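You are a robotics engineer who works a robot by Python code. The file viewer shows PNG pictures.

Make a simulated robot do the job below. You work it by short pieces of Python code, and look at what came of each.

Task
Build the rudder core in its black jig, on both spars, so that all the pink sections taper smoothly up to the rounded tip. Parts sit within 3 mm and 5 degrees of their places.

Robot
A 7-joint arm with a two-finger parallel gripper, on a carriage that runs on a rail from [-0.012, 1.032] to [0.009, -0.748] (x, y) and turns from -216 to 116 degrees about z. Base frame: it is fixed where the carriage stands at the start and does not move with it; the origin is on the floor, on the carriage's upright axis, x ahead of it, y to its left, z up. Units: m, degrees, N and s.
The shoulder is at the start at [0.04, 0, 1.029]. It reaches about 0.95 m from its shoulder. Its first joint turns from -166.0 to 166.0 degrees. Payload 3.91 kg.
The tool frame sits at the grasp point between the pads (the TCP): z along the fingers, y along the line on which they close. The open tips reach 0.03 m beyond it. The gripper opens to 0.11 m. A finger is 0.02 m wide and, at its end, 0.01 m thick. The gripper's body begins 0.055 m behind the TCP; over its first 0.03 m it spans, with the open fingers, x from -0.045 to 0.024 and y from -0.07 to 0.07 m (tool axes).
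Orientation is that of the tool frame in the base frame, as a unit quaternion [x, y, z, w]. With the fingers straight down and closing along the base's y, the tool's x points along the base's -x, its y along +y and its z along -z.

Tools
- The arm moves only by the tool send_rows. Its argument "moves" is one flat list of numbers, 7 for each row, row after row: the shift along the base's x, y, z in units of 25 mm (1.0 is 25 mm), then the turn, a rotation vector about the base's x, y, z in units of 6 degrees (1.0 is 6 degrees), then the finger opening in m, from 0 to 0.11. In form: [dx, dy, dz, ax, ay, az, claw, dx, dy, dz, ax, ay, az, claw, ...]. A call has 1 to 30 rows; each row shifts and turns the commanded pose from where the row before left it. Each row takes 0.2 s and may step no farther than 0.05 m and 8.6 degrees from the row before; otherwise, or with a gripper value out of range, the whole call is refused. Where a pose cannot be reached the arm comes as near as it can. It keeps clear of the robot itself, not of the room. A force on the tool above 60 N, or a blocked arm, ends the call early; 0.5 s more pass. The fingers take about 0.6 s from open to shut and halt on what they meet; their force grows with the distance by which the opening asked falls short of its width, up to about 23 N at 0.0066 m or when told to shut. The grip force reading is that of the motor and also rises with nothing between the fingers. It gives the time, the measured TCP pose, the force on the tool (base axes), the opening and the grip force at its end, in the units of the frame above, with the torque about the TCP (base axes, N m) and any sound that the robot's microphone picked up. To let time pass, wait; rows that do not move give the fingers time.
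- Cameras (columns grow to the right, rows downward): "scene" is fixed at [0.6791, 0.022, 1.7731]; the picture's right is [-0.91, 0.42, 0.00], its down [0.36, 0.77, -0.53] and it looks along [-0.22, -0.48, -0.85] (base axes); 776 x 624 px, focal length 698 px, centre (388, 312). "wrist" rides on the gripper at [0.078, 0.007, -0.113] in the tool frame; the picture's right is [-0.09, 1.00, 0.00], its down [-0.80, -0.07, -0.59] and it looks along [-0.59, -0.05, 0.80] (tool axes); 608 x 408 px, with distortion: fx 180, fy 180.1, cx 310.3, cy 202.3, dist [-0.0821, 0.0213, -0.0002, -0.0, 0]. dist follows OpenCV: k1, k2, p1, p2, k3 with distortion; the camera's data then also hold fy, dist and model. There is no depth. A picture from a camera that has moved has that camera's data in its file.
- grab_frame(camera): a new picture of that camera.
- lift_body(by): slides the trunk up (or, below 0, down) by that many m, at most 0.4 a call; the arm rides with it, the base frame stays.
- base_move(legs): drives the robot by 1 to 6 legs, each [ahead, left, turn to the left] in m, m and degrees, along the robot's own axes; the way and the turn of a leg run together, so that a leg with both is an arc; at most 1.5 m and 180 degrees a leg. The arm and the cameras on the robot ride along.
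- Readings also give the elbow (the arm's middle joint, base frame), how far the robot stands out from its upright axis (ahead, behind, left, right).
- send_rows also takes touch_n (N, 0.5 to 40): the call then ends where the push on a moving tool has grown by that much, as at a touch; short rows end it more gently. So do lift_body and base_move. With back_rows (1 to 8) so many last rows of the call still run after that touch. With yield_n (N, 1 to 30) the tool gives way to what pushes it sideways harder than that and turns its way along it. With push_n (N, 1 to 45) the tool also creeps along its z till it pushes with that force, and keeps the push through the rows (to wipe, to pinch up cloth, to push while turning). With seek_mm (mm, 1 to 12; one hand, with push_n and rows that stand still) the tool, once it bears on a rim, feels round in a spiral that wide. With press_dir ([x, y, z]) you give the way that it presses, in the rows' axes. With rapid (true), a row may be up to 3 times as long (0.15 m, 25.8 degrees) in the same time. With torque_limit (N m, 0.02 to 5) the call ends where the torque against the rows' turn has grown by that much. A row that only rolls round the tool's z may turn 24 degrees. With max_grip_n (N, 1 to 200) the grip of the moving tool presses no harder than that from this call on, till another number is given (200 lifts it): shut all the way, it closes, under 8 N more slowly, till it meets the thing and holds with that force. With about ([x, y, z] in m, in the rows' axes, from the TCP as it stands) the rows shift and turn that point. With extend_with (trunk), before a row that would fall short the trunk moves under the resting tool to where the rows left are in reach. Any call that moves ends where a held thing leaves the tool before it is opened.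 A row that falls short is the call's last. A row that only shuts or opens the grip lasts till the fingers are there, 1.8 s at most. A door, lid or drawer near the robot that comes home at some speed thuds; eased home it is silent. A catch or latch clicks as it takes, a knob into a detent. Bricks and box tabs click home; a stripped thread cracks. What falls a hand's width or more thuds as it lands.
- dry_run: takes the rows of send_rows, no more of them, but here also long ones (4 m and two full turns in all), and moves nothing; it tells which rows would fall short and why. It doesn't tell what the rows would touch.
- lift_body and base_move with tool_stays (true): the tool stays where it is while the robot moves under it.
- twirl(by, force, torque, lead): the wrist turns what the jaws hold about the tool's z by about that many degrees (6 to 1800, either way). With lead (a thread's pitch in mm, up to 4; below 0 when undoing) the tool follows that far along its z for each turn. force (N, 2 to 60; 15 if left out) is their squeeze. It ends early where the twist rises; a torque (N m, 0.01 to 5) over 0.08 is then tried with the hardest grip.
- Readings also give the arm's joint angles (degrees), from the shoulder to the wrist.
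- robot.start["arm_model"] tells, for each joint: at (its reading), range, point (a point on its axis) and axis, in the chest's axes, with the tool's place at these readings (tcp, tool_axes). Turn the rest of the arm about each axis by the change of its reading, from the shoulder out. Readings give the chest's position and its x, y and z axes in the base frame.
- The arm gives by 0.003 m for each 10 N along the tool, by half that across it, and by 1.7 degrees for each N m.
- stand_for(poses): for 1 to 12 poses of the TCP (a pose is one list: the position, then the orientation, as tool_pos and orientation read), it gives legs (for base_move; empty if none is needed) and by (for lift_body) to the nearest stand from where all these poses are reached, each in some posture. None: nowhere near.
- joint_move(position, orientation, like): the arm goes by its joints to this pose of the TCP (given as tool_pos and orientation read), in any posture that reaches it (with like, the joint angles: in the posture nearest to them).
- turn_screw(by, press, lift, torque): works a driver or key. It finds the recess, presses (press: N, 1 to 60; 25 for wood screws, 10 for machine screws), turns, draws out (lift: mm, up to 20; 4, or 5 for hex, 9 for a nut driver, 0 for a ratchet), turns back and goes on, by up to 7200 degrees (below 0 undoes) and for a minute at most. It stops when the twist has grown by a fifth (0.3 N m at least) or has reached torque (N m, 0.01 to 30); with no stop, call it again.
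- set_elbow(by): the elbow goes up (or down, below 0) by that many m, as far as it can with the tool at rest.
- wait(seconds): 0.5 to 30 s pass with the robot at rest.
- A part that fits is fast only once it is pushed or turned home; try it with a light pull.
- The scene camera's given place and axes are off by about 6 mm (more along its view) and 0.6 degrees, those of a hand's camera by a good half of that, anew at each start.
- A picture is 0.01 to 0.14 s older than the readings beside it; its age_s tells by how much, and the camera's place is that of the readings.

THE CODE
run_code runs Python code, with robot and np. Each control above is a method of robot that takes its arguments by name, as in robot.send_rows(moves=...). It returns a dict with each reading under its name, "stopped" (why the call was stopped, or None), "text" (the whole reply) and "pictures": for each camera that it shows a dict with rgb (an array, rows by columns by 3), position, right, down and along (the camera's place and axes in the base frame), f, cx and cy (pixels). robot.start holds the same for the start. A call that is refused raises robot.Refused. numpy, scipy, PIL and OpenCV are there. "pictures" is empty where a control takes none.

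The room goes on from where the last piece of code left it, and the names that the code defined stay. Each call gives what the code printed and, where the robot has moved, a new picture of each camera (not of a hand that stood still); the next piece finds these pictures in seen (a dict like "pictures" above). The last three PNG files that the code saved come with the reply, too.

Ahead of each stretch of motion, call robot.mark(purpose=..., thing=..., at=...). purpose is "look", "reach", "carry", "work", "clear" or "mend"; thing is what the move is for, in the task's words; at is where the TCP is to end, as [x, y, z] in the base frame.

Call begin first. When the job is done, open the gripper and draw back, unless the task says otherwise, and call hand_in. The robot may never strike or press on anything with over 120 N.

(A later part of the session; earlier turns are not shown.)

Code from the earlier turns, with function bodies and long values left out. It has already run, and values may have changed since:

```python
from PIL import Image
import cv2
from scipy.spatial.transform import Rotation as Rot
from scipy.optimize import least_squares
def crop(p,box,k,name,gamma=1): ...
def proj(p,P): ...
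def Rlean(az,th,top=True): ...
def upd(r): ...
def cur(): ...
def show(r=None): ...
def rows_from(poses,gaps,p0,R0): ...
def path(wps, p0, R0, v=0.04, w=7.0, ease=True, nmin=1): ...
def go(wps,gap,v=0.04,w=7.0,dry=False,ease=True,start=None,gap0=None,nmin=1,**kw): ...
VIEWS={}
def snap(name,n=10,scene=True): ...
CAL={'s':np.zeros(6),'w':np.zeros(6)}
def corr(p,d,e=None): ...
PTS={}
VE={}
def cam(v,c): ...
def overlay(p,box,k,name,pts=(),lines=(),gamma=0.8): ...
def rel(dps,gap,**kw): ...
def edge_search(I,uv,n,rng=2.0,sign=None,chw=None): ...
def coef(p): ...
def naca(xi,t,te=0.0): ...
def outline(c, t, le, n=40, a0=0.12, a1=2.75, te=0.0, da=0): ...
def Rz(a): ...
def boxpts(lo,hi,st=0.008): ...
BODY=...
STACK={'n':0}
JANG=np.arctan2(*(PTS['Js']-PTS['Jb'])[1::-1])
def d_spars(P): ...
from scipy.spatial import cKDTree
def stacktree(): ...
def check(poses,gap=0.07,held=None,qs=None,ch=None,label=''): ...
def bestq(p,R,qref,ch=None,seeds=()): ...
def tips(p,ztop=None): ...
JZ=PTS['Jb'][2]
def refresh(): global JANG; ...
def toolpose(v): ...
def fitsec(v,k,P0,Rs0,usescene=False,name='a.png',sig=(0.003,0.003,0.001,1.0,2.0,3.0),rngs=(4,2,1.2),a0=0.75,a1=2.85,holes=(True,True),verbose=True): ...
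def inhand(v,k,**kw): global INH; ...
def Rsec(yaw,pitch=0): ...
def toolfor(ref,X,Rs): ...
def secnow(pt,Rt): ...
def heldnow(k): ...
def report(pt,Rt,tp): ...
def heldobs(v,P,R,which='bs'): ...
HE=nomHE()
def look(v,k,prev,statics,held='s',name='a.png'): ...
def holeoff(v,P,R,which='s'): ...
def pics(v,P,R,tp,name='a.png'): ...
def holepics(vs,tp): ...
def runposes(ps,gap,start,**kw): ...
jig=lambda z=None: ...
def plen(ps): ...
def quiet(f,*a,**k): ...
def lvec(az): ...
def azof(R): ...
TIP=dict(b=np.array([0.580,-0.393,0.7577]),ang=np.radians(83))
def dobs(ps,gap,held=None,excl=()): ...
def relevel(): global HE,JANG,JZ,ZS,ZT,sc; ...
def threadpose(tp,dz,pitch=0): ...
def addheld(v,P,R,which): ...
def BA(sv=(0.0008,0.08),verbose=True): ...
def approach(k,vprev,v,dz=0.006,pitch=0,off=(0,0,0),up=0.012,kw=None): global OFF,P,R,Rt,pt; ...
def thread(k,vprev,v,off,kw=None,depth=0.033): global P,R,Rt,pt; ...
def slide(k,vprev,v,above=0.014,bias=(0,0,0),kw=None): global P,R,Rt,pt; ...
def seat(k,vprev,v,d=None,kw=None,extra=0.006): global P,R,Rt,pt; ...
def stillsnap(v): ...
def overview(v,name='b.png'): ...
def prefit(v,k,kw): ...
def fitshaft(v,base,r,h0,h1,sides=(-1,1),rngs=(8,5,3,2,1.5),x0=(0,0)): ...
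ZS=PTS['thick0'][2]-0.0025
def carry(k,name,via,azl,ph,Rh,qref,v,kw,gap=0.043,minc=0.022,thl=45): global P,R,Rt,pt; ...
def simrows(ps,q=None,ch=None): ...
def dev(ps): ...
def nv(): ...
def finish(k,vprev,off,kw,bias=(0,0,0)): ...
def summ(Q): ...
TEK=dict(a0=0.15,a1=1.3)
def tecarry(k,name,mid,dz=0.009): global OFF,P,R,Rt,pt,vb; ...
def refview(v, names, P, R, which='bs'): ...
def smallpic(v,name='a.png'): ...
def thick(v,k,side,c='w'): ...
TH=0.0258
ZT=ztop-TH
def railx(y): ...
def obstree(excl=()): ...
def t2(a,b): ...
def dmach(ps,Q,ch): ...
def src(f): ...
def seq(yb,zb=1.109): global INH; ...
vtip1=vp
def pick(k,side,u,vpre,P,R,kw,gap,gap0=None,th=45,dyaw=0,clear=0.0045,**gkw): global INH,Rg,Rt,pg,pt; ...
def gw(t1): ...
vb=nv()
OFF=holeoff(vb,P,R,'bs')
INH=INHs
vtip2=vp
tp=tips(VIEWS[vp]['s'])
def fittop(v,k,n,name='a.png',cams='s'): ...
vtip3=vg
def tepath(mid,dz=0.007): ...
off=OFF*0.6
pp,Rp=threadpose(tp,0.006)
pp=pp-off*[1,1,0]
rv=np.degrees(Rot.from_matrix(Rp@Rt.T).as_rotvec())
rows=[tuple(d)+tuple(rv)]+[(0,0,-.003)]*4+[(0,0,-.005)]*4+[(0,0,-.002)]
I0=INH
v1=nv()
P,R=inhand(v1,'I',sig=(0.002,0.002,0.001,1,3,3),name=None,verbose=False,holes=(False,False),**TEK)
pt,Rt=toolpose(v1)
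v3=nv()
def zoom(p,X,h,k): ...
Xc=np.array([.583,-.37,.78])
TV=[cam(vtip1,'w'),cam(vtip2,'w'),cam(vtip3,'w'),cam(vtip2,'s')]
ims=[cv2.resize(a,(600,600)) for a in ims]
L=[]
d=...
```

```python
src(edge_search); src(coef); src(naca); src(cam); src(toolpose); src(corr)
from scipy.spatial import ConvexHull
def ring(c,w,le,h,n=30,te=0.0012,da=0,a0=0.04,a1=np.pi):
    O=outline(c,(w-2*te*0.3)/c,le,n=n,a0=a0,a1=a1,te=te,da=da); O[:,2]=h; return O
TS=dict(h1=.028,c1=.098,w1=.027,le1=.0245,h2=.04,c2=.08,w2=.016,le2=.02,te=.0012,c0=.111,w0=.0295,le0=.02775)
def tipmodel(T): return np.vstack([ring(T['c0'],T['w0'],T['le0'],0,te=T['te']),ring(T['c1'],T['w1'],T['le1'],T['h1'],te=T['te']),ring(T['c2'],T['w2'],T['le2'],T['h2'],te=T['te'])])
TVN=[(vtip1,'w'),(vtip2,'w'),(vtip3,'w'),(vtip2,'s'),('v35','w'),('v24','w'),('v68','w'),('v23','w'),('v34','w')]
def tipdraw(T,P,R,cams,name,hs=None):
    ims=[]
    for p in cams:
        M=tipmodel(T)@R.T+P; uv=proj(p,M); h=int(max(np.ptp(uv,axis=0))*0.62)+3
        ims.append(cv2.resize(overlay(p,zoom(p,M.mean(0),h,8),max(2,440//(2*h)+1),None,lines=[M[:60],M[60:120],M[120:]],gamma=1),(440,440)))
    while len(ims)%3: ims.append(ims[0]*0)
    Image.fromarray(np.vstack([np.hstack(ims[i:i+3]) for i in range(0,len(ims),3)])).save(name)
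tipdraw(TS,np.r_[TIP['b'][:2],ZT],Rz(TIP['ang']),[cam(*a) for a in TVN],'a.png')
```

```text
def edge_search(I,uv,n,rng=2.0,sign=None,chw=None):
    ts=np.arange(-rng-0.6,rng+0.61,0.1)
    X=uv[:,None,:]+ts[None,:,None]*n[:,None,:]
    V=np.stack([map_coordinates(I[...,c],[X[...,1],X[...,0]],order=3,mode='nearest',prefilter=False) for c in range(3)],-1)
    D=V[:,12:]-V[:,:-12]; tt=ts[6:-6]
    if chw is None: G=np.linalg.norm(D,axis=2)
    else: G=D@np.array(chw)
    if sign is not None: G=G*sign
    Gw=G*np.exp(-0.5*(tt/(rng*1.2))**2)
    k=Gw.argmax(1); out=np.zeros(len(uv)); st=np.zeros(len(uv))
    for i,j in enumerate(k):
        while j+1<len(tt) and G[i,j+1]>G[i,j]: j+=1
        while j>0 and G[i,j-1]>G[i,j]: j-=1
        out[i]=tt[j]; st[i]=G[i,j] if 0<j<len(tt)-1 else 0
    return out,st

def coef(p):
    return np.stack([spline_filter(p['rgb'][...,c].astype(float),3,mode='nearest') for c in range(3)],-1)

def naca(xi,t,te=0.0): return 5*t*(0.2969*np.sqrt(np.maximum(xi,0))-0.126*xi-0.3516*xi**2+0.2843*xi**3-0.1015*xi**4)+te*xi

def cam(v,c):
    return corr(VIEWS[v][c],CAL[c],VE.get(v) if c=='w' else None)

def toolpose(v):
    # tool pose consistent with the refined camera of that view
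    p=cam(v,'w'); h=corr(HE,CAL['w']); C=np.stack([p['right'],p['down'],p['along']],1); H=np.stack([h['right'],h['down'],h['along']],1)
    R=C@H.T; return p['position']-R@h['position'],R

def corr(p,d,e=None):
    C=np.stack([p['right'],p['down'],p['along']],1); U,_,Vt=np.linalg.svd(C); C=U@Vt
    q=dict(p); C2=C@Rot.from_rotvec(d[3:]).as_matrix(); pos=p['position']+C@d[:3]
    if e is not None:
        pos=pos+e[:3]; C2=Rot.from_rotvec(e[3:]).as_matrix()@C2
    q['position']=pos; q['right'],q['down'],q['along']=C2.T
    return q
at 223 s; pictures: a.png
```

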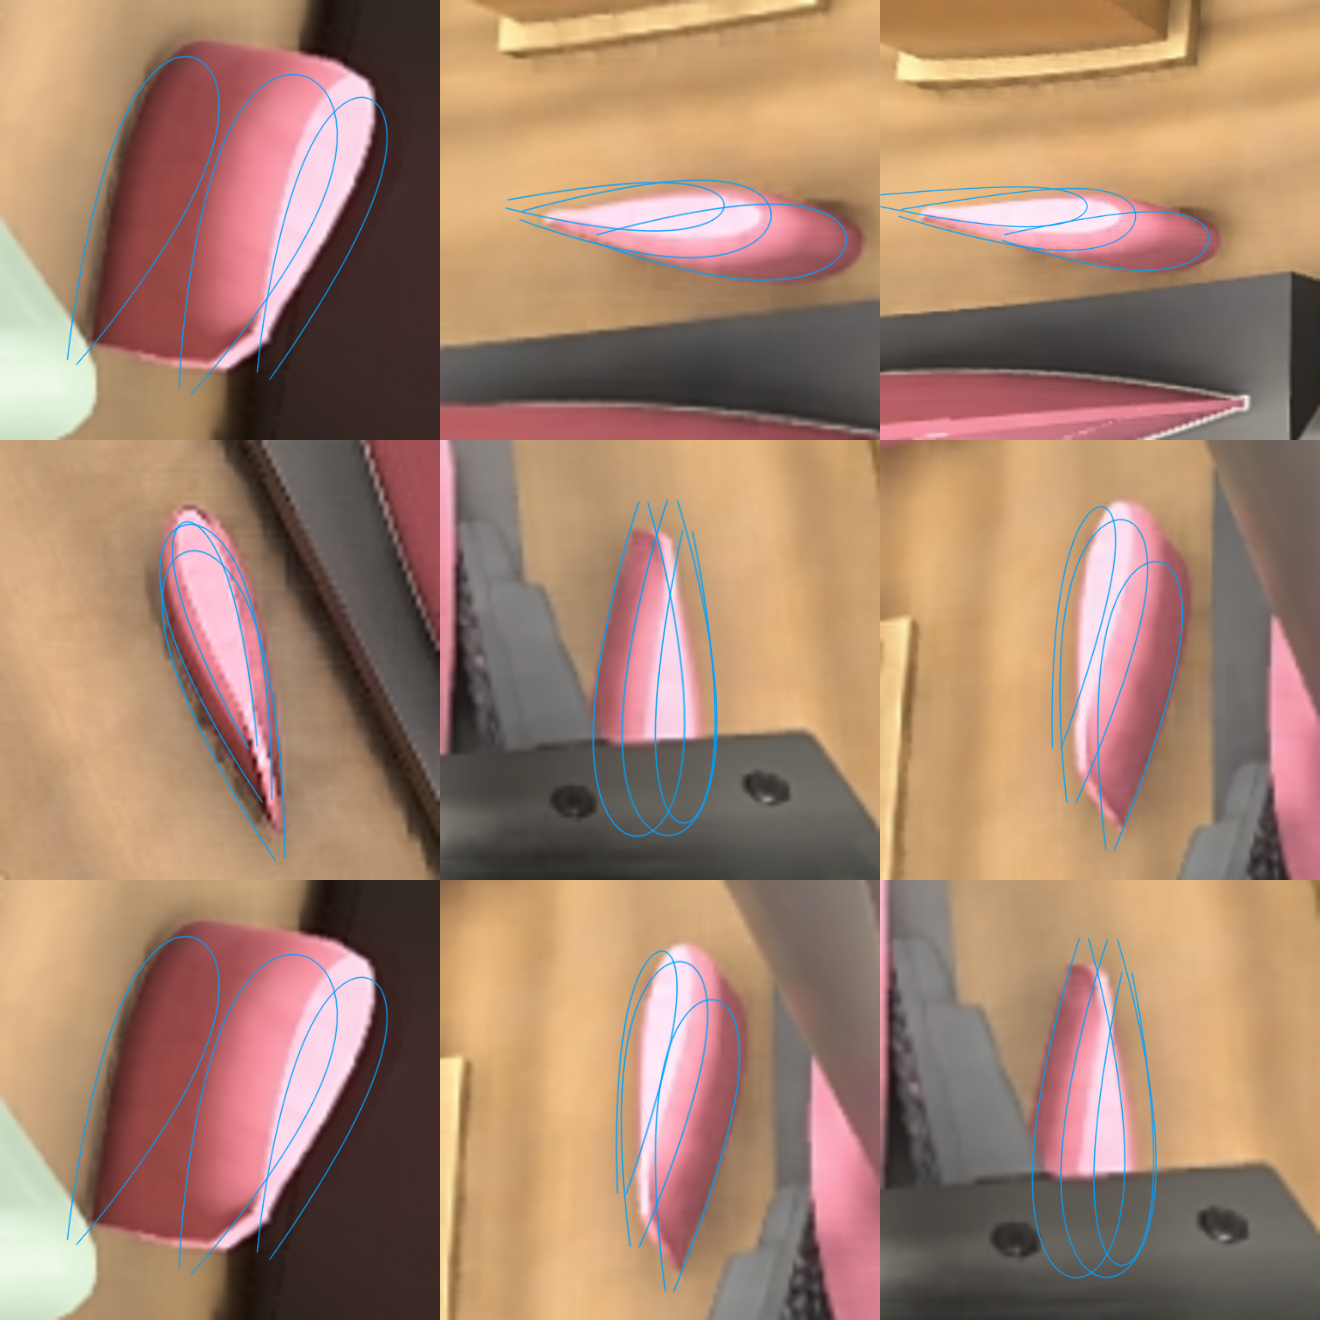

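```python
def hullsamples(p,M,step=2.0):
    uv=proj(p,M); hv=ConvexHull(uv).vertices; I=[];J=[];Tt=[]; acc=0
    for a,b in zip(hv,np.roll(hv,-1)):
        L=np.linalg.norm(uv[b]-uv[a])
        while acc<L: I.append(a);J.append(b);Tt.append(acc/L); acc+=step
        acc-=L
    return np.array(I),np.array(J),np.array(Tt)
def sil(p,M,I,J,Tt):
    X=M[I]*(1-Tt[:,None])+M[J]*Tt[:,None]; uv=proj(p,X); t=proj(p,M[J])-proj(p,M[I]); t/=np.linalg.norm(t,axis=1,keepdims=True)+1e-9
    n=np.stack([t[:,1],-t[:,0]],1); n*=np.sign(((uv-proj(p,M).mean(0))*n).sum(1))[:,None]; return X,uv,n
def tipedges(p,Ic,T,P,R,rg,mask=None,top=True):
    M=tipmodel(T); I,J,Tt=hullsamples(p,M@R.T+P); X,uv,n=sil(p,M@R.T+P,I,J,Tt)
    o,st=edge_search(Ic,uv,n,rg,chw=(0,1,-1.)); o2,st2=edge_search(Ic,uv,n,rg,chw=(-.8,0,0)); use2=(st2>60)&(st<25); o=np.where(use2,o2,o); st=np.where(use2,st2,st)
    Xl=(X-P)@R; w=(st>10)*np.clip(st/25,0,1)*(1 if mask is None else mask(Xl,uv))
    E=[(I,J,Tt,uv+o[:,None]*n,n,w)]
    if top:
        I=np.r_[120:149,150:179]; J=I+1; Tt=np.full(len(I),.5); Mw=M@R.T+P
        X=(Mw[I]+Mw[J])/2; uv=proj(p,X); t=proj(p,Mw[J])-proj(p,Mw[I]); t/=np.linalg.norm(t,axis=1,keepdims=True); n=np.stack([t[:,1],-t[:,0]],1); n*=np.sign(((uv-proj(p,Mw[120:]).mean(0))*n).sum(1))[:,None]
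        o,st=edge_search(Ic,uv,n,min(rg,2.5),chw=(0,0,-1.)); Xl=(X-P)@R
        E.append((I,J,Tt,uv+o[:,None]*n,n,(st>12)*np.clip(st/35,0,1)*(Xl[:,0]<0.04)*(1 if mask is None else mask(Xl,uv))))
    return E
def tipres(p,Mw,E): return np.concatenate([((proj(p,Mw[I]*(1-Tt[:,None])+Mw[J]*Tt[:,None])-e)*n).sum(1)*w/0.3 for I,J,Tt,e,n,w in E])
TVN=[(vtip1,'w'),(vtip2,'w'),(vtip3,'w'),(vtip2,'s'),('v35','w'),('v24','w'),('v23','w'),('v43','w'),('v34','w')]
CT=[cam(*a) for a in TVN]; IC=[coef(p) for p in CT]; MK=[(lambda X,uv:uv[:,1]<218) if a[0] in('v35','v34') else None for a in TVN]
keys=['h1','c1','w1','le1','h2','c2','w2','le2','te','c0','w0']
T0=dict(TS,h1=.024,h2=.034,c1=.098,c2=.078); sg=np.array([.005,.005,.002,.002,.005,.008,.003,.004,.0005,.001,.0005])
def unpack(x):
    T=dict(T0); T.update({k:T0[k]+x[3+i] for i,k in enumerate(keys)}); return T,np.array([.580+x[0],-.398+x[1],ZT]),Rz(TIP['ang']+x[2]),x[14:].reshape(-1,3)
x=np.zeros(14+3*len(CT))
for rg in (5,4,3,2,1.5,1.2):
    T,P_,R_,dv=unpack(x); Es=[tipedges(p,Ic,T,P_+d,R_,rg,m) for p,Ic,d,m in zip(CT,IC,dv,MK)]
    def f(x):
        T,P_,R_,dv=unpack(x); M=tipmodel(T)@R_.T+P_
        return np.concatenate([tipres(p,M+d,E) for p,d,E in zip(CT,dv,Es)]+[x[3:14]/sg*2,x[14:]/0.001*3])
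    s=least_squares(f,x,loss='cauchy',f_scale=1.5,x_scale=.001); x=s.x
T,P_,R_,dv=unpack(x); print({k:round(v*1000,1) for k,v in T.items()},P_,np.degrees(TIP['ang']+x[2]),(dv*1000).round(1),0.3*np.sqrt(np.mean(s.fun**2)))
tipdraw(T,P_,R_,[dict(p,position=p['position']-d) for p,d in zip(CT,dv)],'a.png')
```

```text
{'h1': np.float64(27.1), 'c1': np.float64(98.7), 'w1': np.float64(24.4), 'le1': np.float64(24.3), 'h2': np.float64(33.8), 'c2': np.float64(78.8), 'w2': np.float64(14.4), 'le2': np.float64(19.8), 'te': np.float64(0.3), 'c0': np.float64(110.9), 'w0': np.float64(29.1), 'le0': 27.8} [ 0.5769 -0.3999  0.7588] 83.14420204258828 [[-1.2 -0.8  0.6]
 [ 1.1 -0.2 -0.1]
 [ 1.2 -0.   0.7]
 [ 0.2  0.4 -0.2]
 [-0.2 -3.1 -0.1]
 [ 0.   0.1  0.2]
 [ 0.3  0.1 -0.1]
 [-0.4  0.3 -0.1]
 [-1.3 -1.9 -0.1]] 0.20160217891969182
at 223 s; pictures: a.png
```

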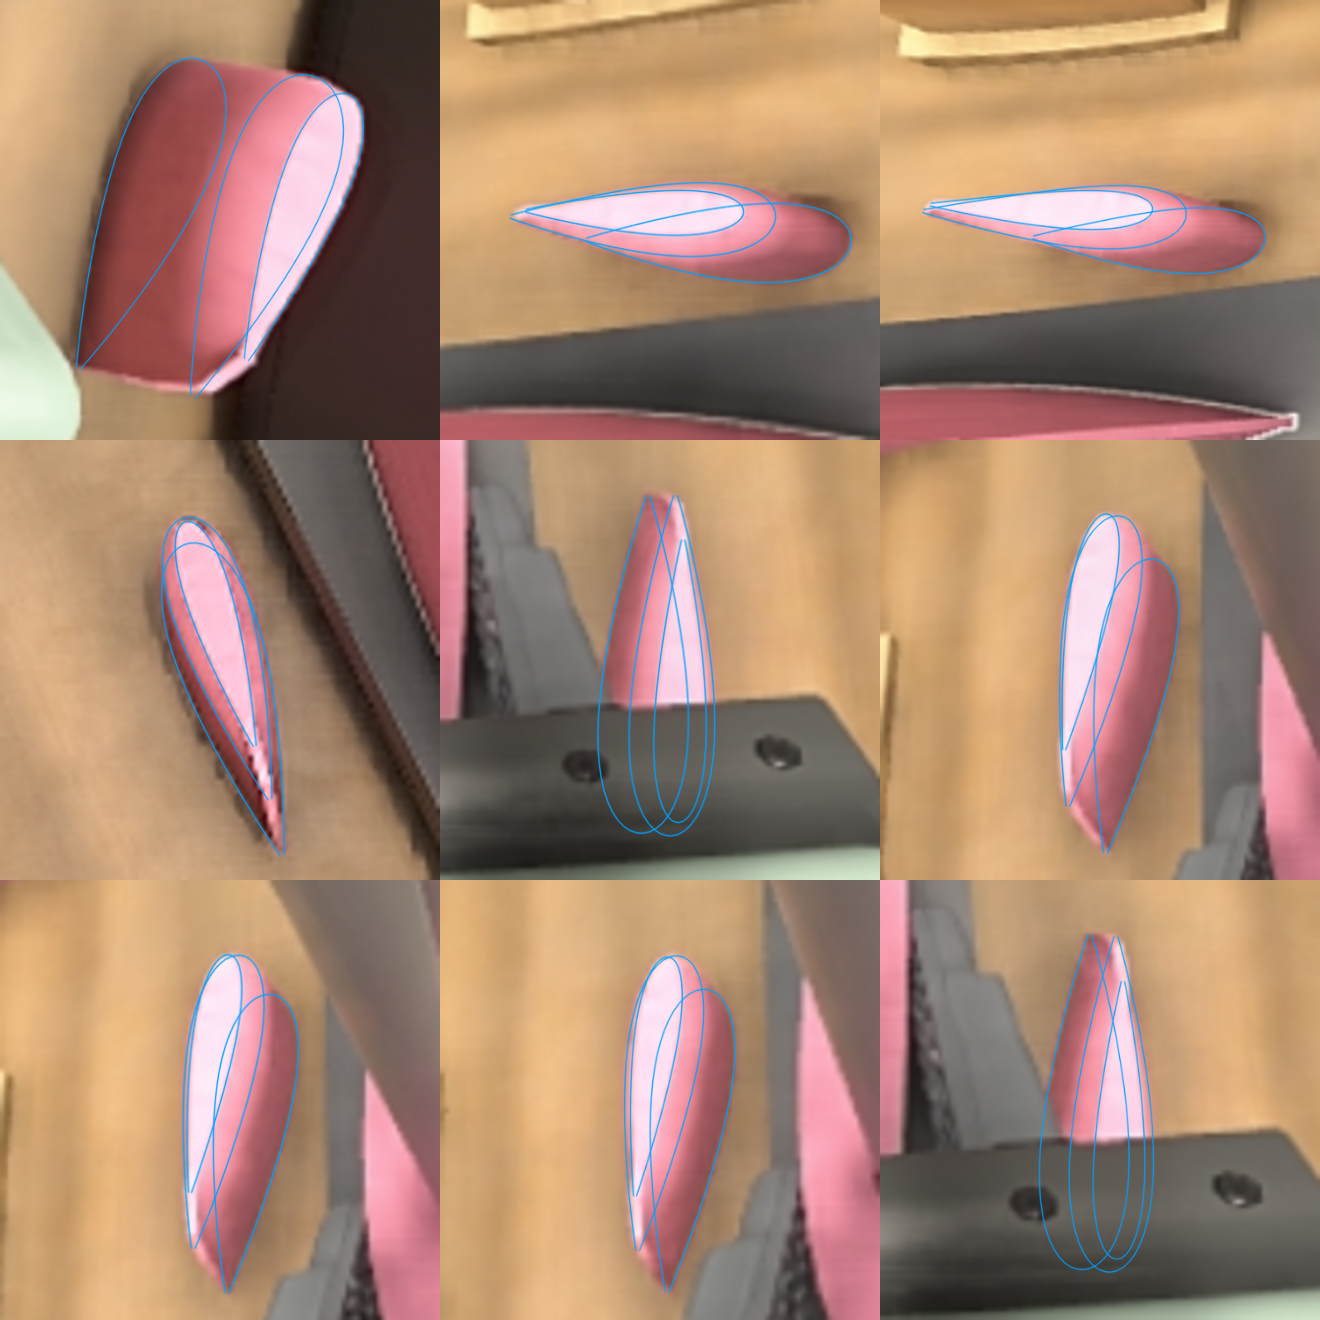

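```python
TS=dict(T); TIP=dict(b=P_.copy(),ang=TIP['ang']+x[2])
h=corr(HE,CAL['w'])
def toolray(u,v,xp):
    # pixel -> point on tool plane x=xp
    f=lambda yz:(proj(h,np.array([xp,yz[0],yz[1]]))[0]-[u,v]); return least_squares(f,[0,0],x_scale=.01).x
p=cam(vtip2,'w'); print('gap',VIEWS[vtip2]['w']['gap'])
crop(p,(230,155,390,245),8,'a.png',gamma=.7)
for nm,uv in (('dark FL',(193,235)),('dark BL',(172,270)),('dark FR',(425,222)),('dark BR',(445,258)),('green L',(130,343)),('green R',(492,335))):
    print(nm,[toolray(*uv,xp).round(4).tolist() for xp in (0.018,0.024)])
# jig top edge overlay
L=lambda x0:[np.array([[x0+0.0105*(-.33-y),y,JZ] for y in np.linspace(-.49,-.26,20)])]
ims=[overlay(cam(vtip3,'w'),(0,140,230,250),5,None,lines=L(.543)+L(.546),gamma=.8)]
Image.fromarray(ims[0]).save('b.png')
overlay(cam(vtip2,'s'),(315,335,415,515),6,'c.png',lines=L(.543)+L(.546),gamma=.7);
```

```text
gap 0.0485
dark FL [[-0.0583, -0.0517], [-0.0519, -0.0577]]
dark BL [[-0.0572, -0.0724], [-0.0509, -0.0764]]
dark FR [[0.0586, -0.0526], [0.0538, -0.0584]]
dark BR [[0.0565, -0.0731], [0.0519, -0.077]]
green L [[-0.0548, -0.0985], [-0.0488, -0.1]]
green R [[0.0548, -0.099], [0.0504, -0.1005]]
at 223 s; pictures: a.png, b.png, c.png
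```

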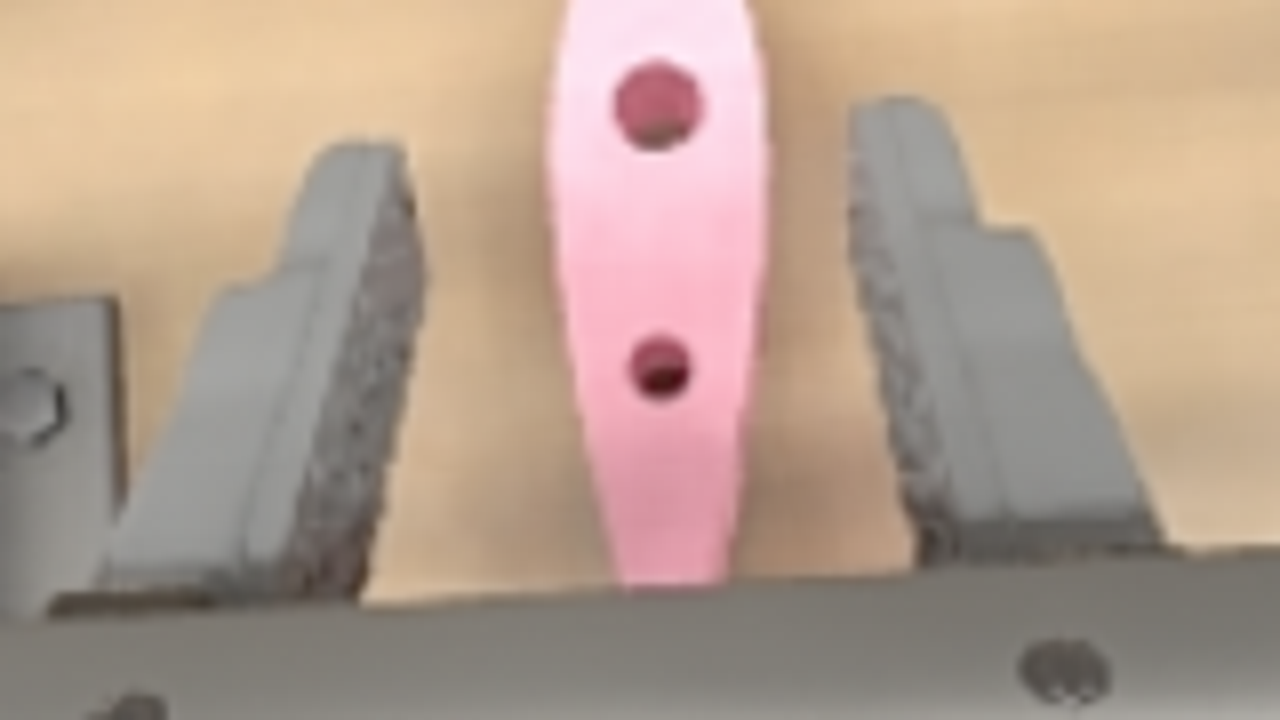

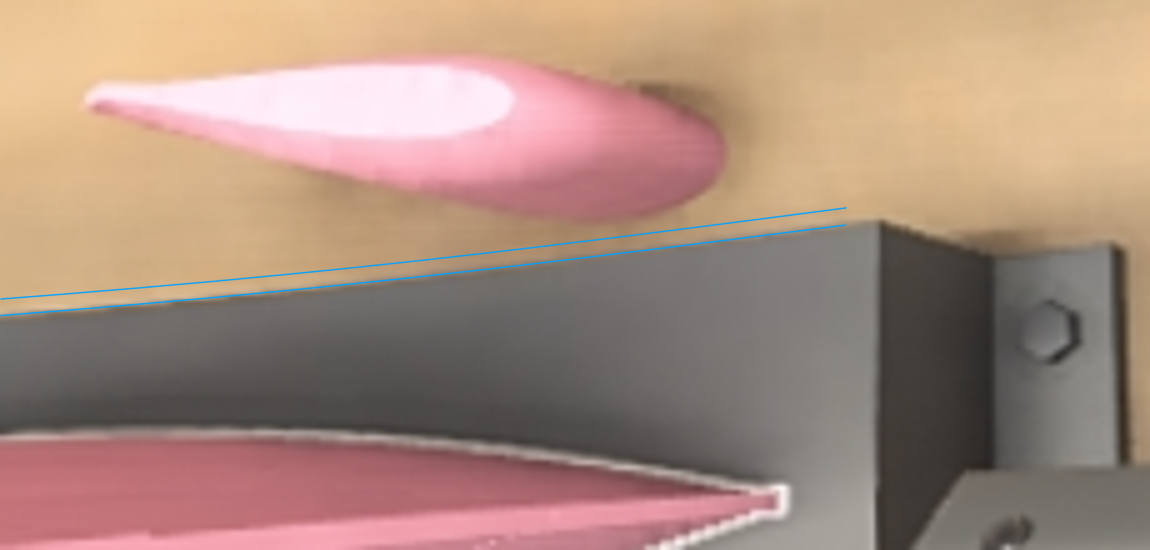

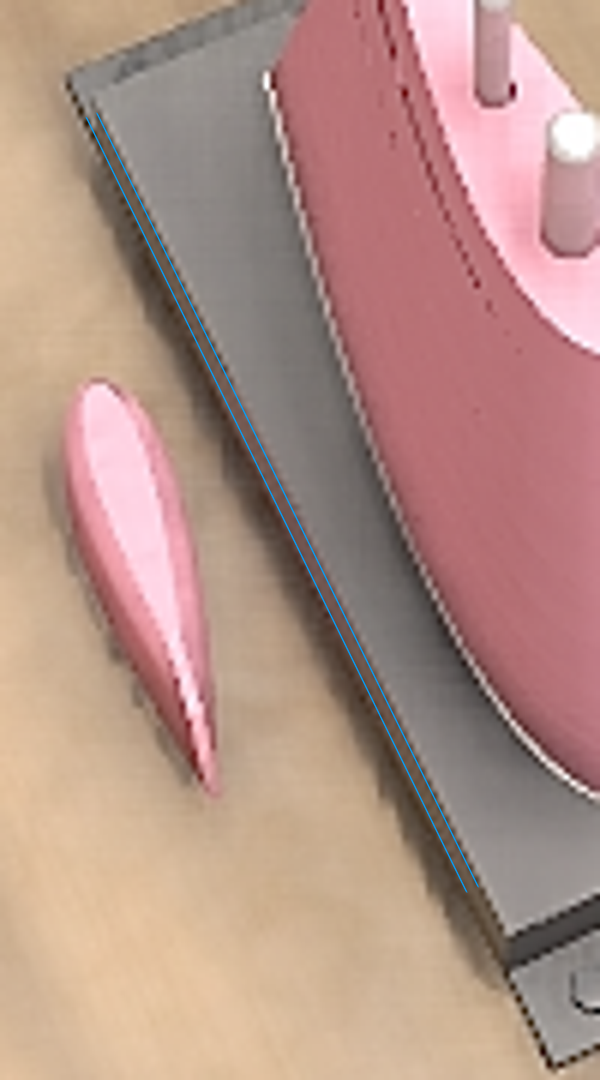

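```python
for nm,uv in (('tip in',(858,105)),('tip out',(938,105)),('step in',(978,222)),('step out',(1032,234)),('mid out',(1080,370)),('base out',(1158,530)),('base in',(940,525)),('L tip out',(318,152)),('L step',(222,293)),('L base',(103,575))):
    print(nm,(toolray(230+uv[0]/8-.5,155+uv[1]/8-.5,0.01)*1000).round(1))
print(np.unique(BODY[:,2].round(3)),[(z,BODY[np.abs(BODY[:,2]-z)<.002].min(0).round(3).tolist(),BODY[np.abs(BODY[:,2]-z)<.002].max(0).round(3).tolist()) for z in (-.055,-.085,-.12,-.2) if (np.abs(BODY[:,2]-z)<.002).any()])
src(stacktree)
```

```text
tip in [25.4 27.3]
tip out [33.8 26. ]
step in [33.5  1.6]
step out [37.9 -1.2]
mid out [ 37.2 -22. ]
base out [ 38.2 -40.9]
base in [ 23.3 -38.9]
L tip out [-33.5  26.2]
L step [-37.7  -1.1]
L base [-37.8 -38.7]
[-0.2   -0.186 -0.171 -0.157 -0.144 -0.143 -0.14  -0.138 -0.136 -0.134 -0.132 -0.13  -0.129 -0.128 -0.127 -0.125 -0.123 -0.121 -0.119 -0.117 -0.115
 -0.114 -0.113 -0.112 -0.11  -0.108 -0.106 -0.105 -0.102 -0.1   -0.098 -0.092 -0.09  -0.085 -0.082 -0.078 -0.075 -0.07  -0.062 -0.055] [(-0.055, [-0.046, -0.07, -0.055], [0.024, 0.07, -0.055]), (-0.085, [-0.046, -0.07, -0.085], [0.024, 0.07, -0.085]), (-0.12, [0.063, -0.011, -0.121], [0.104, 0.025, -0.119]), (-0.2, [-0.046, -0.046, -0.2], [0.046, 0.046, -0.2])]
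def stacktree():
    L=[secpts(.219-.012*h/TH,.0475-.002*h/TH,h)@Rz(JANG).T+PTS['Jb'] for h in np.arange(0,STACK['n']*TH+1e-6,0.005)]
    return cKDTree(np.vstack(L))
at 223 s; pictures: none, as the robot has not moved
```

```python
def fingers2(g):
    a=np.vstack([boxpts([-.01,g/2,0.0],[.01,g/2+.0100,.03],.003),boxpts([-.01,g/2,-.055],[.01,g/2+.0145,.001],.003)]); return np.vstack([a,a*[1,-1,1]])
BODY2=BODY.copy(); BODY2[:,1]=np.clip(BODY2[:,1],-.059,.059)
def djig(X):
    L=(X-PTS['Jb'])@Rz(JANG); d=np.stack([np.maximum(np.maximum(-.078-L[:,0],L[:,0]-.182),0),np.maximum(np.abs(L[:,1])-.0457,0),np.maximum(X[:,2]-JZ,0)],1); return np.linalg.norm(d,axis=1)
def stack2():
    L=[ring(.219-.012*h/TH,.0475-.002*h/TH,(.219-.012*h/TH)/4,h,n=80)@Rz(JANG).T+PTS['Jb'] for h in np.arange(0,9*TH+1e-6,0.002)]
    return cKDTree(np.vstack(L))
STK=stack2()
def clr(ps,g,held=None):
    F=fingers2(g); o=[]
    for p,R in ps:
        w=lambda A:A@R.T+p; H=w(F if held is None else held)
        o.append([min(STK.query(w(BODY2))[0].min(),d_spars(w(BODY2)).min()),STK.query(w(BODY))[0].min(),djig(w(BODY)).min(),djig(w(F)).min(),min(STK.query(w(F))[0].min(),d_spars(w(F)).min()),min(STK.query(H)[0].min(),d_spars(H).min()),djig(H).min()])
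    return np.array(o)
def tgrasp(az,th,u=0.015,clear=0.009,dx=0.0015):
    R=Rlean(az,th); c=TIP['b']+u*lvec(np.degrees(TIP['ang']))+[dx,0,0]; c[2]=ZT+clear+0.01*np.sin(np.radians(th)); return c-0.03*R[:,2],R
print('body-stack, wide body-stack, body-jig, finger-jig')
for th in (35,40,45,50):
    for az in (263,268,272,276):
        pg,Rg=tgrasp(az,th); ps=[(pg+[0,0,z],Rg) for z in (0,.02,.04,.08,.14)]
        q,e=bestq(pg,Rg,np.array([25,55,0,95,-110,-55,-160.])); o,_=quiet(check,[(pg,Rg)],.04,qs=[q])
        print(th,az,(clr(ps,0.039).min(0)[:4]*1000).round(1),q.round(),round(e,2),'arm',o[0,3].round(3))
```

```text
body-stack, wide body-stack, body-jig, finger-jig
35 263 [ 7.4  0.3 23.   0. ] [  20.   62.   -4.   89. -130.  -53. -144.] 0.0 arm 0.039
35 268 [10.4  0.3 25.8  1.8] [  19.   63.   -5.   86. -134.  -56. -145.] 0.0 arm 0.04
35 272 [13.1  2.  29.4  3.5] [  19.   64.   -5.   84. -136.  -58. -146.] 0.0 arm 0.039
35 276 [16.1  5.5 33.7  5. ] [  18.   64.   -5.   82. -139.  -60. -147.] 0.0 arm 0.039
40 263 [ 7.7  0.3 16.1  0. ] [  22.   63.   -4.   87. -128.  -57. -147.] 0.0 arm 0.05
40 268 [11.3  0.9 20.   1.7] [  21.   65.   -4.   84. -132.  -60. -147.] 0.0 arm 0.049
40 272 [14.5  3.6 24.6  3.5] [  21.   66.   -3.   81. -135.  -62. -147.] 0.0 arm 0.049
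40 276 [18.   7.5 29.4  5.1] [  21.   67.   -3.   79. -138.  -64. -147.] 0.0 arm 0.048
45 263 [7.8 0.3 9.3 0. ] [  25.   66.   -1.   85. -128.  -61. -148.] 0.0 arm 0.06
45 268 [12.1  0.6 15.1  1.5] [  24.   67.   -1.   81. -132.  -64. -148.] 0.0 arm 0.06
45 272 [15.8  5.2 20.9  3.5] [  24.   68.   -1.   78. -135.  -66. -148.] 0.0 arm 0.058
45 276 [19.8  9.3 23.4  5.2] [  24.   69.   -1.   76. -138.  -69. -148.] 0.0 arm 0.056
50 263 [7.8 0.3 4.7 0. ] [  28.   68.    1.   82. -129.  -64. -148.] 0.0 arm 0.07
50 268 [12.9  1.8 12.8  1.3] [  27.   69.    1.   79. -132.  -68. -148.] 0.0 arm 0.068
50 272 [17.1  6.4 17.2  3.6] [  26.   70.    1.   76. -135.  -70. -148.] 0.0 arm 0.066
50 276 [21.5 11.1 17.2  5.2] [  26.   72.    1.   72. -137.  -73. -148.] 0.0 arm 0.063
at 223 s; pictures: none, as the robot has not moved
```

```python
def tgrasp(az,th,roll=0,u=0.015,clear=0.014,dx=0.0015):
    ax=lvec(np.degrees(TIP['ang'])); R=Rot.from_rotvec(ax*np.radians(roll)).as_matrix()@Rlean(az,th)
    c=TIP['b']+u*ax+[dx,0,0]; c[2]=ZT+clear+0.01*np.sin(np.radians(th)); return c-0.03*R[:,2],R
for th in (40,45):
    for az,ro in ((266,0),(268,0),(270,0),(266,4),(268,4),(270,4),(268,5)):
        pg,Rg=tgrasp(az,th,ro); ps=[(pg+[0,0,z],Rg) for z in (0,.02,.04,.08,.14)]
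        print(th,az,ro,(clr(ps,0.038).min(0)[:4]*1000).round(1),(-Rg[:,2]).round(2))
pt,Rt=toolpose(v3); pg,Rg=tgrasp(268,42,4); pre=pg+[0.006,-0.003,0.04]; gap=0.047
pb=pt+0.03*lvec(270)+[0,0,.04]
wps=[(pb,Rt),(np.array([.555,-.41,1.06]),Rlean(272,44)),(np.array([.60,-.415,.95]),Rg),(pre,Rg)]
ps=path(wps,pt,Rt); Q=simrows(ps); o,_=check(ps,gap,qs=Q); print(summ(Q)); print((clr(ps,gap)*1000).round(0)[:,[0,1,2,3,4]]); dobs(ps,gap)
print(robot.dry_run(moves=rows_from(ps,[gap]*len(ps),pt,Rt))['text'])
```

```text
40 266 0 [10.2  0.3 22.5  1.6] [-0.04 -0.64  0.77]
40 268 0 [11.6  1.1 24.   2.4] [-0.02 -0.64  0.77]
40 270 0 [13.2  1.9 25.9  3.3] [-0.   -0.64  0.77]
40 266 4 [16.   5.1 24.6  3.8] [ 0.01 -0.65  0.76]
40 268 4 [17.6  6.8 26.1  4.4] [ 0.03 -0.65  0.76]
40 270 4 [19.1  8.5 27.9  5.1] [ 0.05 -0.65  0.76]
40 268 5 [19.1  8.3 26.6  4.9] [ 0.04 -0.65  0.76]
45 266 0 [10.7  0.3 16.1  1.4] [-0.05 -0.71  0.71]
45 268 0 [12.4  1.4 18.2  2.3] [-0.02 -0.71  0.71]
45 270 0 [14.3  3.3 20.6  3.2] [-0.   -0.71  0.71]
45 266 4 [16.   5.3 18.1  2.6] [-0.   -0.71  0.7 ]
45 268 4 [18.2  7.4 20.2  3.4] [ 0.02 -0.71  0.7 ]
45 270 4 [20.   9.3 22.5  4.3] [ 0.05 -0.71  0.7 ]
45 268 5 [19.6  8.9 20.6  3.8] [ 0.04 -0.71  0.7 ]
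 min: body,fing,held,arm to core | zbody zheld zarm | -xmax ymin -ikerr
   [ 0.017  0.009  0.009  0.072  0.85   0.81   0.938 -0.678 -0.584  0.   ] [9 0 0 9 9 9 9 6 4 0] n 10 J end [  24.   62.   -0.   81. -139.  -66. -138.]
end [  24.   62.   -0.   81. -139.  -66. -138.] maxstep 9 J3 0..0 J5 -141..-138 J6 -80..-66 J7 -138..-130
[[ 53.  53. 271. 235.   8.]
 [ 80.  80. 287. 252.  21.]
 [ 89.  89. 278. 242.  13.]
 [ 79.  78. 259. 222.  31.]
 [ 61.  56. 223. 185.  48.]
 [ 53.  45. 183. 144.  56.]
 [ 48.  38. 145. 106.  55.]
 [ 41.  31. 107.  67.  50.]
 [ 33.  22.  77.  37.  42.]
 [ 27.  16.  62.  22.  37.]]
   others: body,fing,held [0.061 0.016 0.016] [9 9 9]
every row is in reach
at 223 s; pictures: scene, wrist
```

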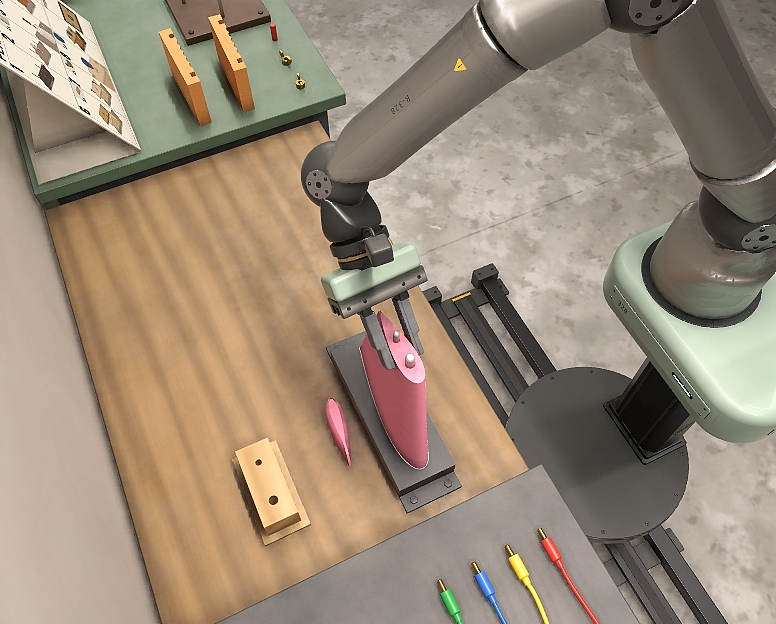

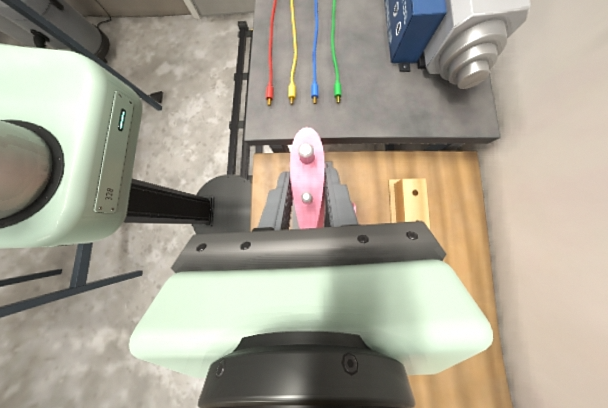

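```python
pg,Rg=tgrasp(269,40,4); pre=pg+[0.006,-0.002,0.038]
wps=[(pb,Rt),(np.array([.55,-.403,1.076]),Rlean(272,44)),(np.array([.597,-.413,.97]),Rg),(pre,Rg)]
ps=path(wps,pt,Rt); Q=simrows(ps); o,_=check(ps,gap,qs=Q); c=clr(ps,gap); print(summ(Q)); print((c*1000).round(0)[:,4],(c.min(0)*1000).round(0))
gaps=[gap]*5+list(np.linspace(gap,0.040,len(ps)-5)); mv=rows_from(ps,gaps,pt,Rt)
t=robot.dry_run(moves=mv)['text']; assert 'every row' in t and c[1:,4].min()>0.018 and c[:,1].min()>0.012
robot.mark(purpose='clear',thing='ninth pink section',at=pb.tolist())
rel([(0,0,0)],gap)
robot.mark(purpose='reach',thing='rounded tip',at=pg.tolist())
r=upd(robot.send_rows(moves=mv)); show(r); assert not r['stopped']
vp=nv(); stillsnap(vp); print('tips',((tips(VIEWS[vp]['s'])-jig(ZS))*1000).round(1)[:,:2].tolist())
def fittip(v,P0,R0,use='w',sig=(.004,.004,.001,.3,.3,4),rngs=(4,2.5,1.5,1.2),masks={},name='a.png',sigs=0.001):
    cs=[cam(v,c) for c in use]; Ic=[coef(p) for p in cs]; s_=np.r_[sig[:3],np.radians(sig[3:])]
    pose=lambda x:(P0+R0@x[:3],R0@Rot.from_rotvec(x[3:6]).as_matrix()); x=np.zeros(9); M=tipmodel(TS)
    dd=lambda x,c:(x[6:9] if c=='s' and len(use)>1 else 0)
    for rg in rngs:
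        P,R=pose(x); Es=[tipedges(p,I_,TS,P+dd(x,c),R,rg,masks.get(c)) for p,I_,c in zip(cs,Ic,use)]
        def f(x):
            P,R=pose(x); return np.concatenate([tipres(p,M@R.T+P+dd(x,c),E) for p,E,c in zip(cs,Es,use)]+[x[:6]/s_*3,x[6:]/sigs*3])
        s=least_squares(f,x,loss='cauchy',f_scale=1.5,x_scale=.001); x=s.x
    P,R=pose(x); print(' tip corr mm',(x[:3]*1000).round(2),'deg',np.degrees(x[3:6]).round(2),'scene off',(x[6:]*1000).round(1),'rms %.2f'%(0.3*np.sqrt(np.mean(s.fun**2))))
    if name:
        ims=[]
        for p,c,E in zip(cs,use,Es):
            Mw=M@R.T+P+dd(x,c); box=zoom(p,Mw.mean(0),85 if c=='w' else 60,1); k=5 if c=='w' else 7
            im=overlay(p,box,k,None,lines=[Mw[:60],Mw[60:120],Mw[120:]],gamma=1)
            for I,J,Tt,e,n,w in E:
                for u_ in e[w>0]: cv2.circle(im,tuple(np.round((u_-box[:2]+.5)*k-.5).astype(int).tolist()),1,(0,255,0),-1)
            ims.append(cv2.resize(im,(850,850)))
        Image.fromarray(np.hstack(ims)).save(name)
    return P,R,x[6:]
P,R,_=fittip(vp,TIP['b'],Rz(TIP['ang']),masks={'w':lambda X,uv:uv[:,1]<222}); print(P,toolpose(vp)[0]-pre)
```

```text
min: body,fing,held,arm to core | zbody zheld zarm | -xmax ymin -ikerr
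   [ 0.018  0.008  0.008  0.068  0.851  0.808  0.941 -0.677 -0.579  0.   ] [10  0  0 10 10 10 10  6  4  0] n 11 J end [  23.   62.   -0.   81. -140.  -65. -137.]
end [  23.   62.   -0.   81. -140.  -65. -137.] maxstep 8 J3 -1..1 J5 -142..-140 J6 -81..-65 J7 -138..-129
[ 7. 22. 21. 31. 44. 53. 53. 50. 46. 40. 37.] [27. 16. 63. 21.  7.  7. 21.]
stop: None | t 223.4 pos [0.4992, -0.3511, 1.0342] q [0.629, 0.678, 0.263, -0.273] F [-0.4, -0.5, -0.2] T [0.0, 0.0, 0.0] gap 0.0471 grip 0.0 
   J [24.0, 31.1, 1.5, 105.6, -139.2, -71.6, -140.1] elbow [0.2552, -0.3931, 1.4163]
    {'mean force': [-0.14, 0.14, 0.31], "joints allow a turn about the tool's z of": [330.0, -50.0]}
stop: None | t 226.1 pos [0.5853, -0.4056, 0.8407] q [0.677, 0.65, 0.224, -0.264] F [0.2, -0.3, -0.1] T [-0.01, -0.01, 0.01] gap 0.0401 grip 0.0 
   J [23.0, 61.1, -0.8, 81.8, -139.4, -64.7, -138.0] elbow [0.3671, -0.4378, 1.2639]
    {"joints allow a turn about the tool's z of": [320.0, -50.0]}
tips [[0.2, 0.0], [0.7, -0.4]]
 tip corr mm [ 0.63 -0.07 -3.32] deg [-0.   -0.    0.07] scene off [0. 0. 0.] rms 0.26
[ 0.5771 -0.3993  0.7555] [-0.0012  0.0008  0.0006]
at 226 s; pictures: scene, wrist, a.png
```

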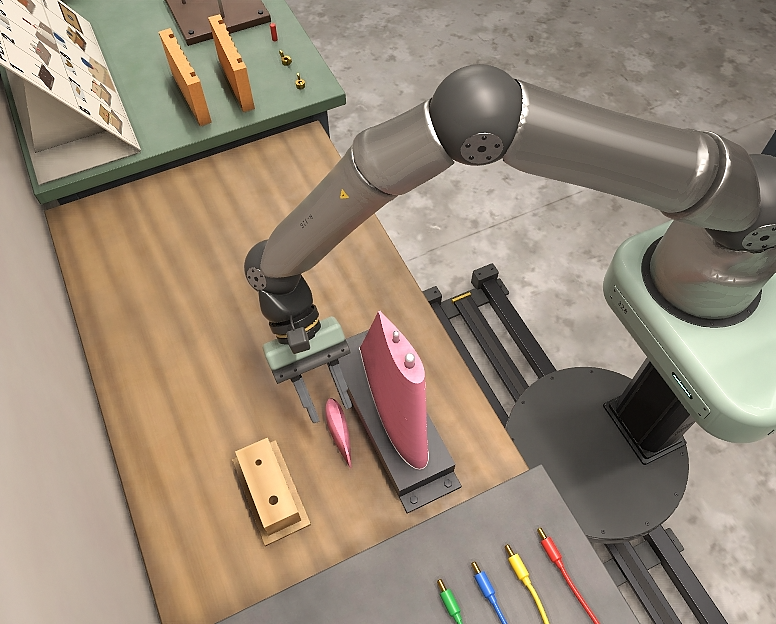

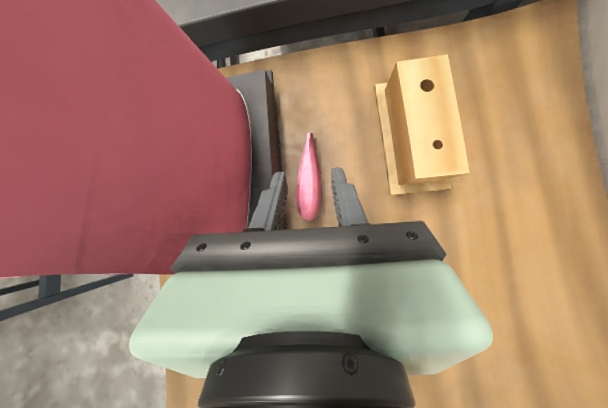

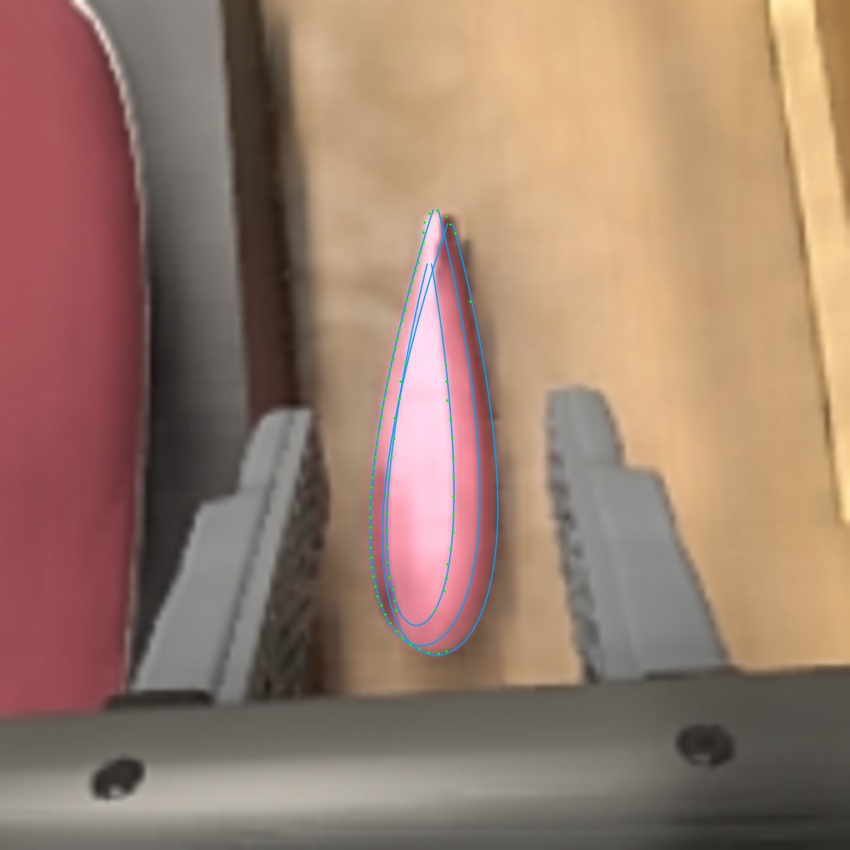

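```python
refview(vp,['Kb','Ks'],None,None,which='')
P,R,_=fittip(vp,TIP['b'],Rz(TIP['ang']),sig=(.004,.004,.0001,.1,.1,4),masks={'w':lambda X,uv:uv[:,1]<222},name=None); print(P,toolpose(vp)[0]-pre)
pt,Rt=toolpose(vp); pg,Rg=tgrasp(269,40,4); pg=pg+(P-TIP['b'])*[1,1,0]
wps=[(pg+[0.0015,0,0.016],Rg),(pg,Rg)]; ps=path(wps,pt,Rt,v=0.012); print((clr(ps,0.038)*1000).round(1)[:,:4])
r=go(wps,0.038,start=(pt,Rt),v=0.012,touch_n=4)
v0=nv(); stillsnap(v0); refview(v0,['Kb','Ks'],None,None,which='')
P1,R1,_=fittip(v0,P,R,sig=(.004,.004,.0003,.1,.1,4),masks={'w':lambda X,uv:uv[:,1]<222}); pt,Rt=toolpose(v0); print(P1,'err',((pg+(P1-P)-pt)*1000).round(1),(clr([(pt,Rt)],0.038)*1000).round(1))
```

```text
view corr [-0.4 -0.5  0.5] [ 0.01  0.   -0.01] landmarks 2 res 0.6
 tip corr mm [-0.35 -0.25 -0.  ] deg [-0.    0.    0.09] scene off [0. 0. 0.] rms 0.17
[ 0.5771 -0.4003  0.7588] [-0.0015  0.0003  0.0011]
[[24.3 13.6 58.4 17.8]
 [22.3 11.6 47.9 10.3]
 [20.5  9.8 37.6  8.7]
 [19.2  8.5 30.3  7.8]
 [18.6  8.  27.1  4.9]]
stop: None | t 228.1 pos [0.5805, -0.4043, 0.8006] q [0.678, 0.649, 0.222, -0.266] F [-0.2, 1.2, 0.5] T [0.02, 0.01, 0.0] gap 0.0378 grip 0.0 
   J [23.1, 65.6, -0.5, 80.4, -138.8, -62.7, -139.8] elbow [0.3768, -0.4438, 1.2338]
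    {"joints allow a turn about the tool's z of": [320.0, -40.0]}
view corr [-0.6  0.3 -0. ] [0.01 0.01 0.  ] landmarks 2 res 0.1
 tip corr mm [ 0.79  0.23 -0.06] deg [-0.    0.   -0.53] scene off [0. 0. 0.] rms 0.16
[ 0.577  -0.3995  0.7588] err [ 0.1 -0.3  1.3] [[18.2  7.4 25.8  4.1 33.  33.   4.1]]
at 228 s; pictures: scene, wrist, a.png
```

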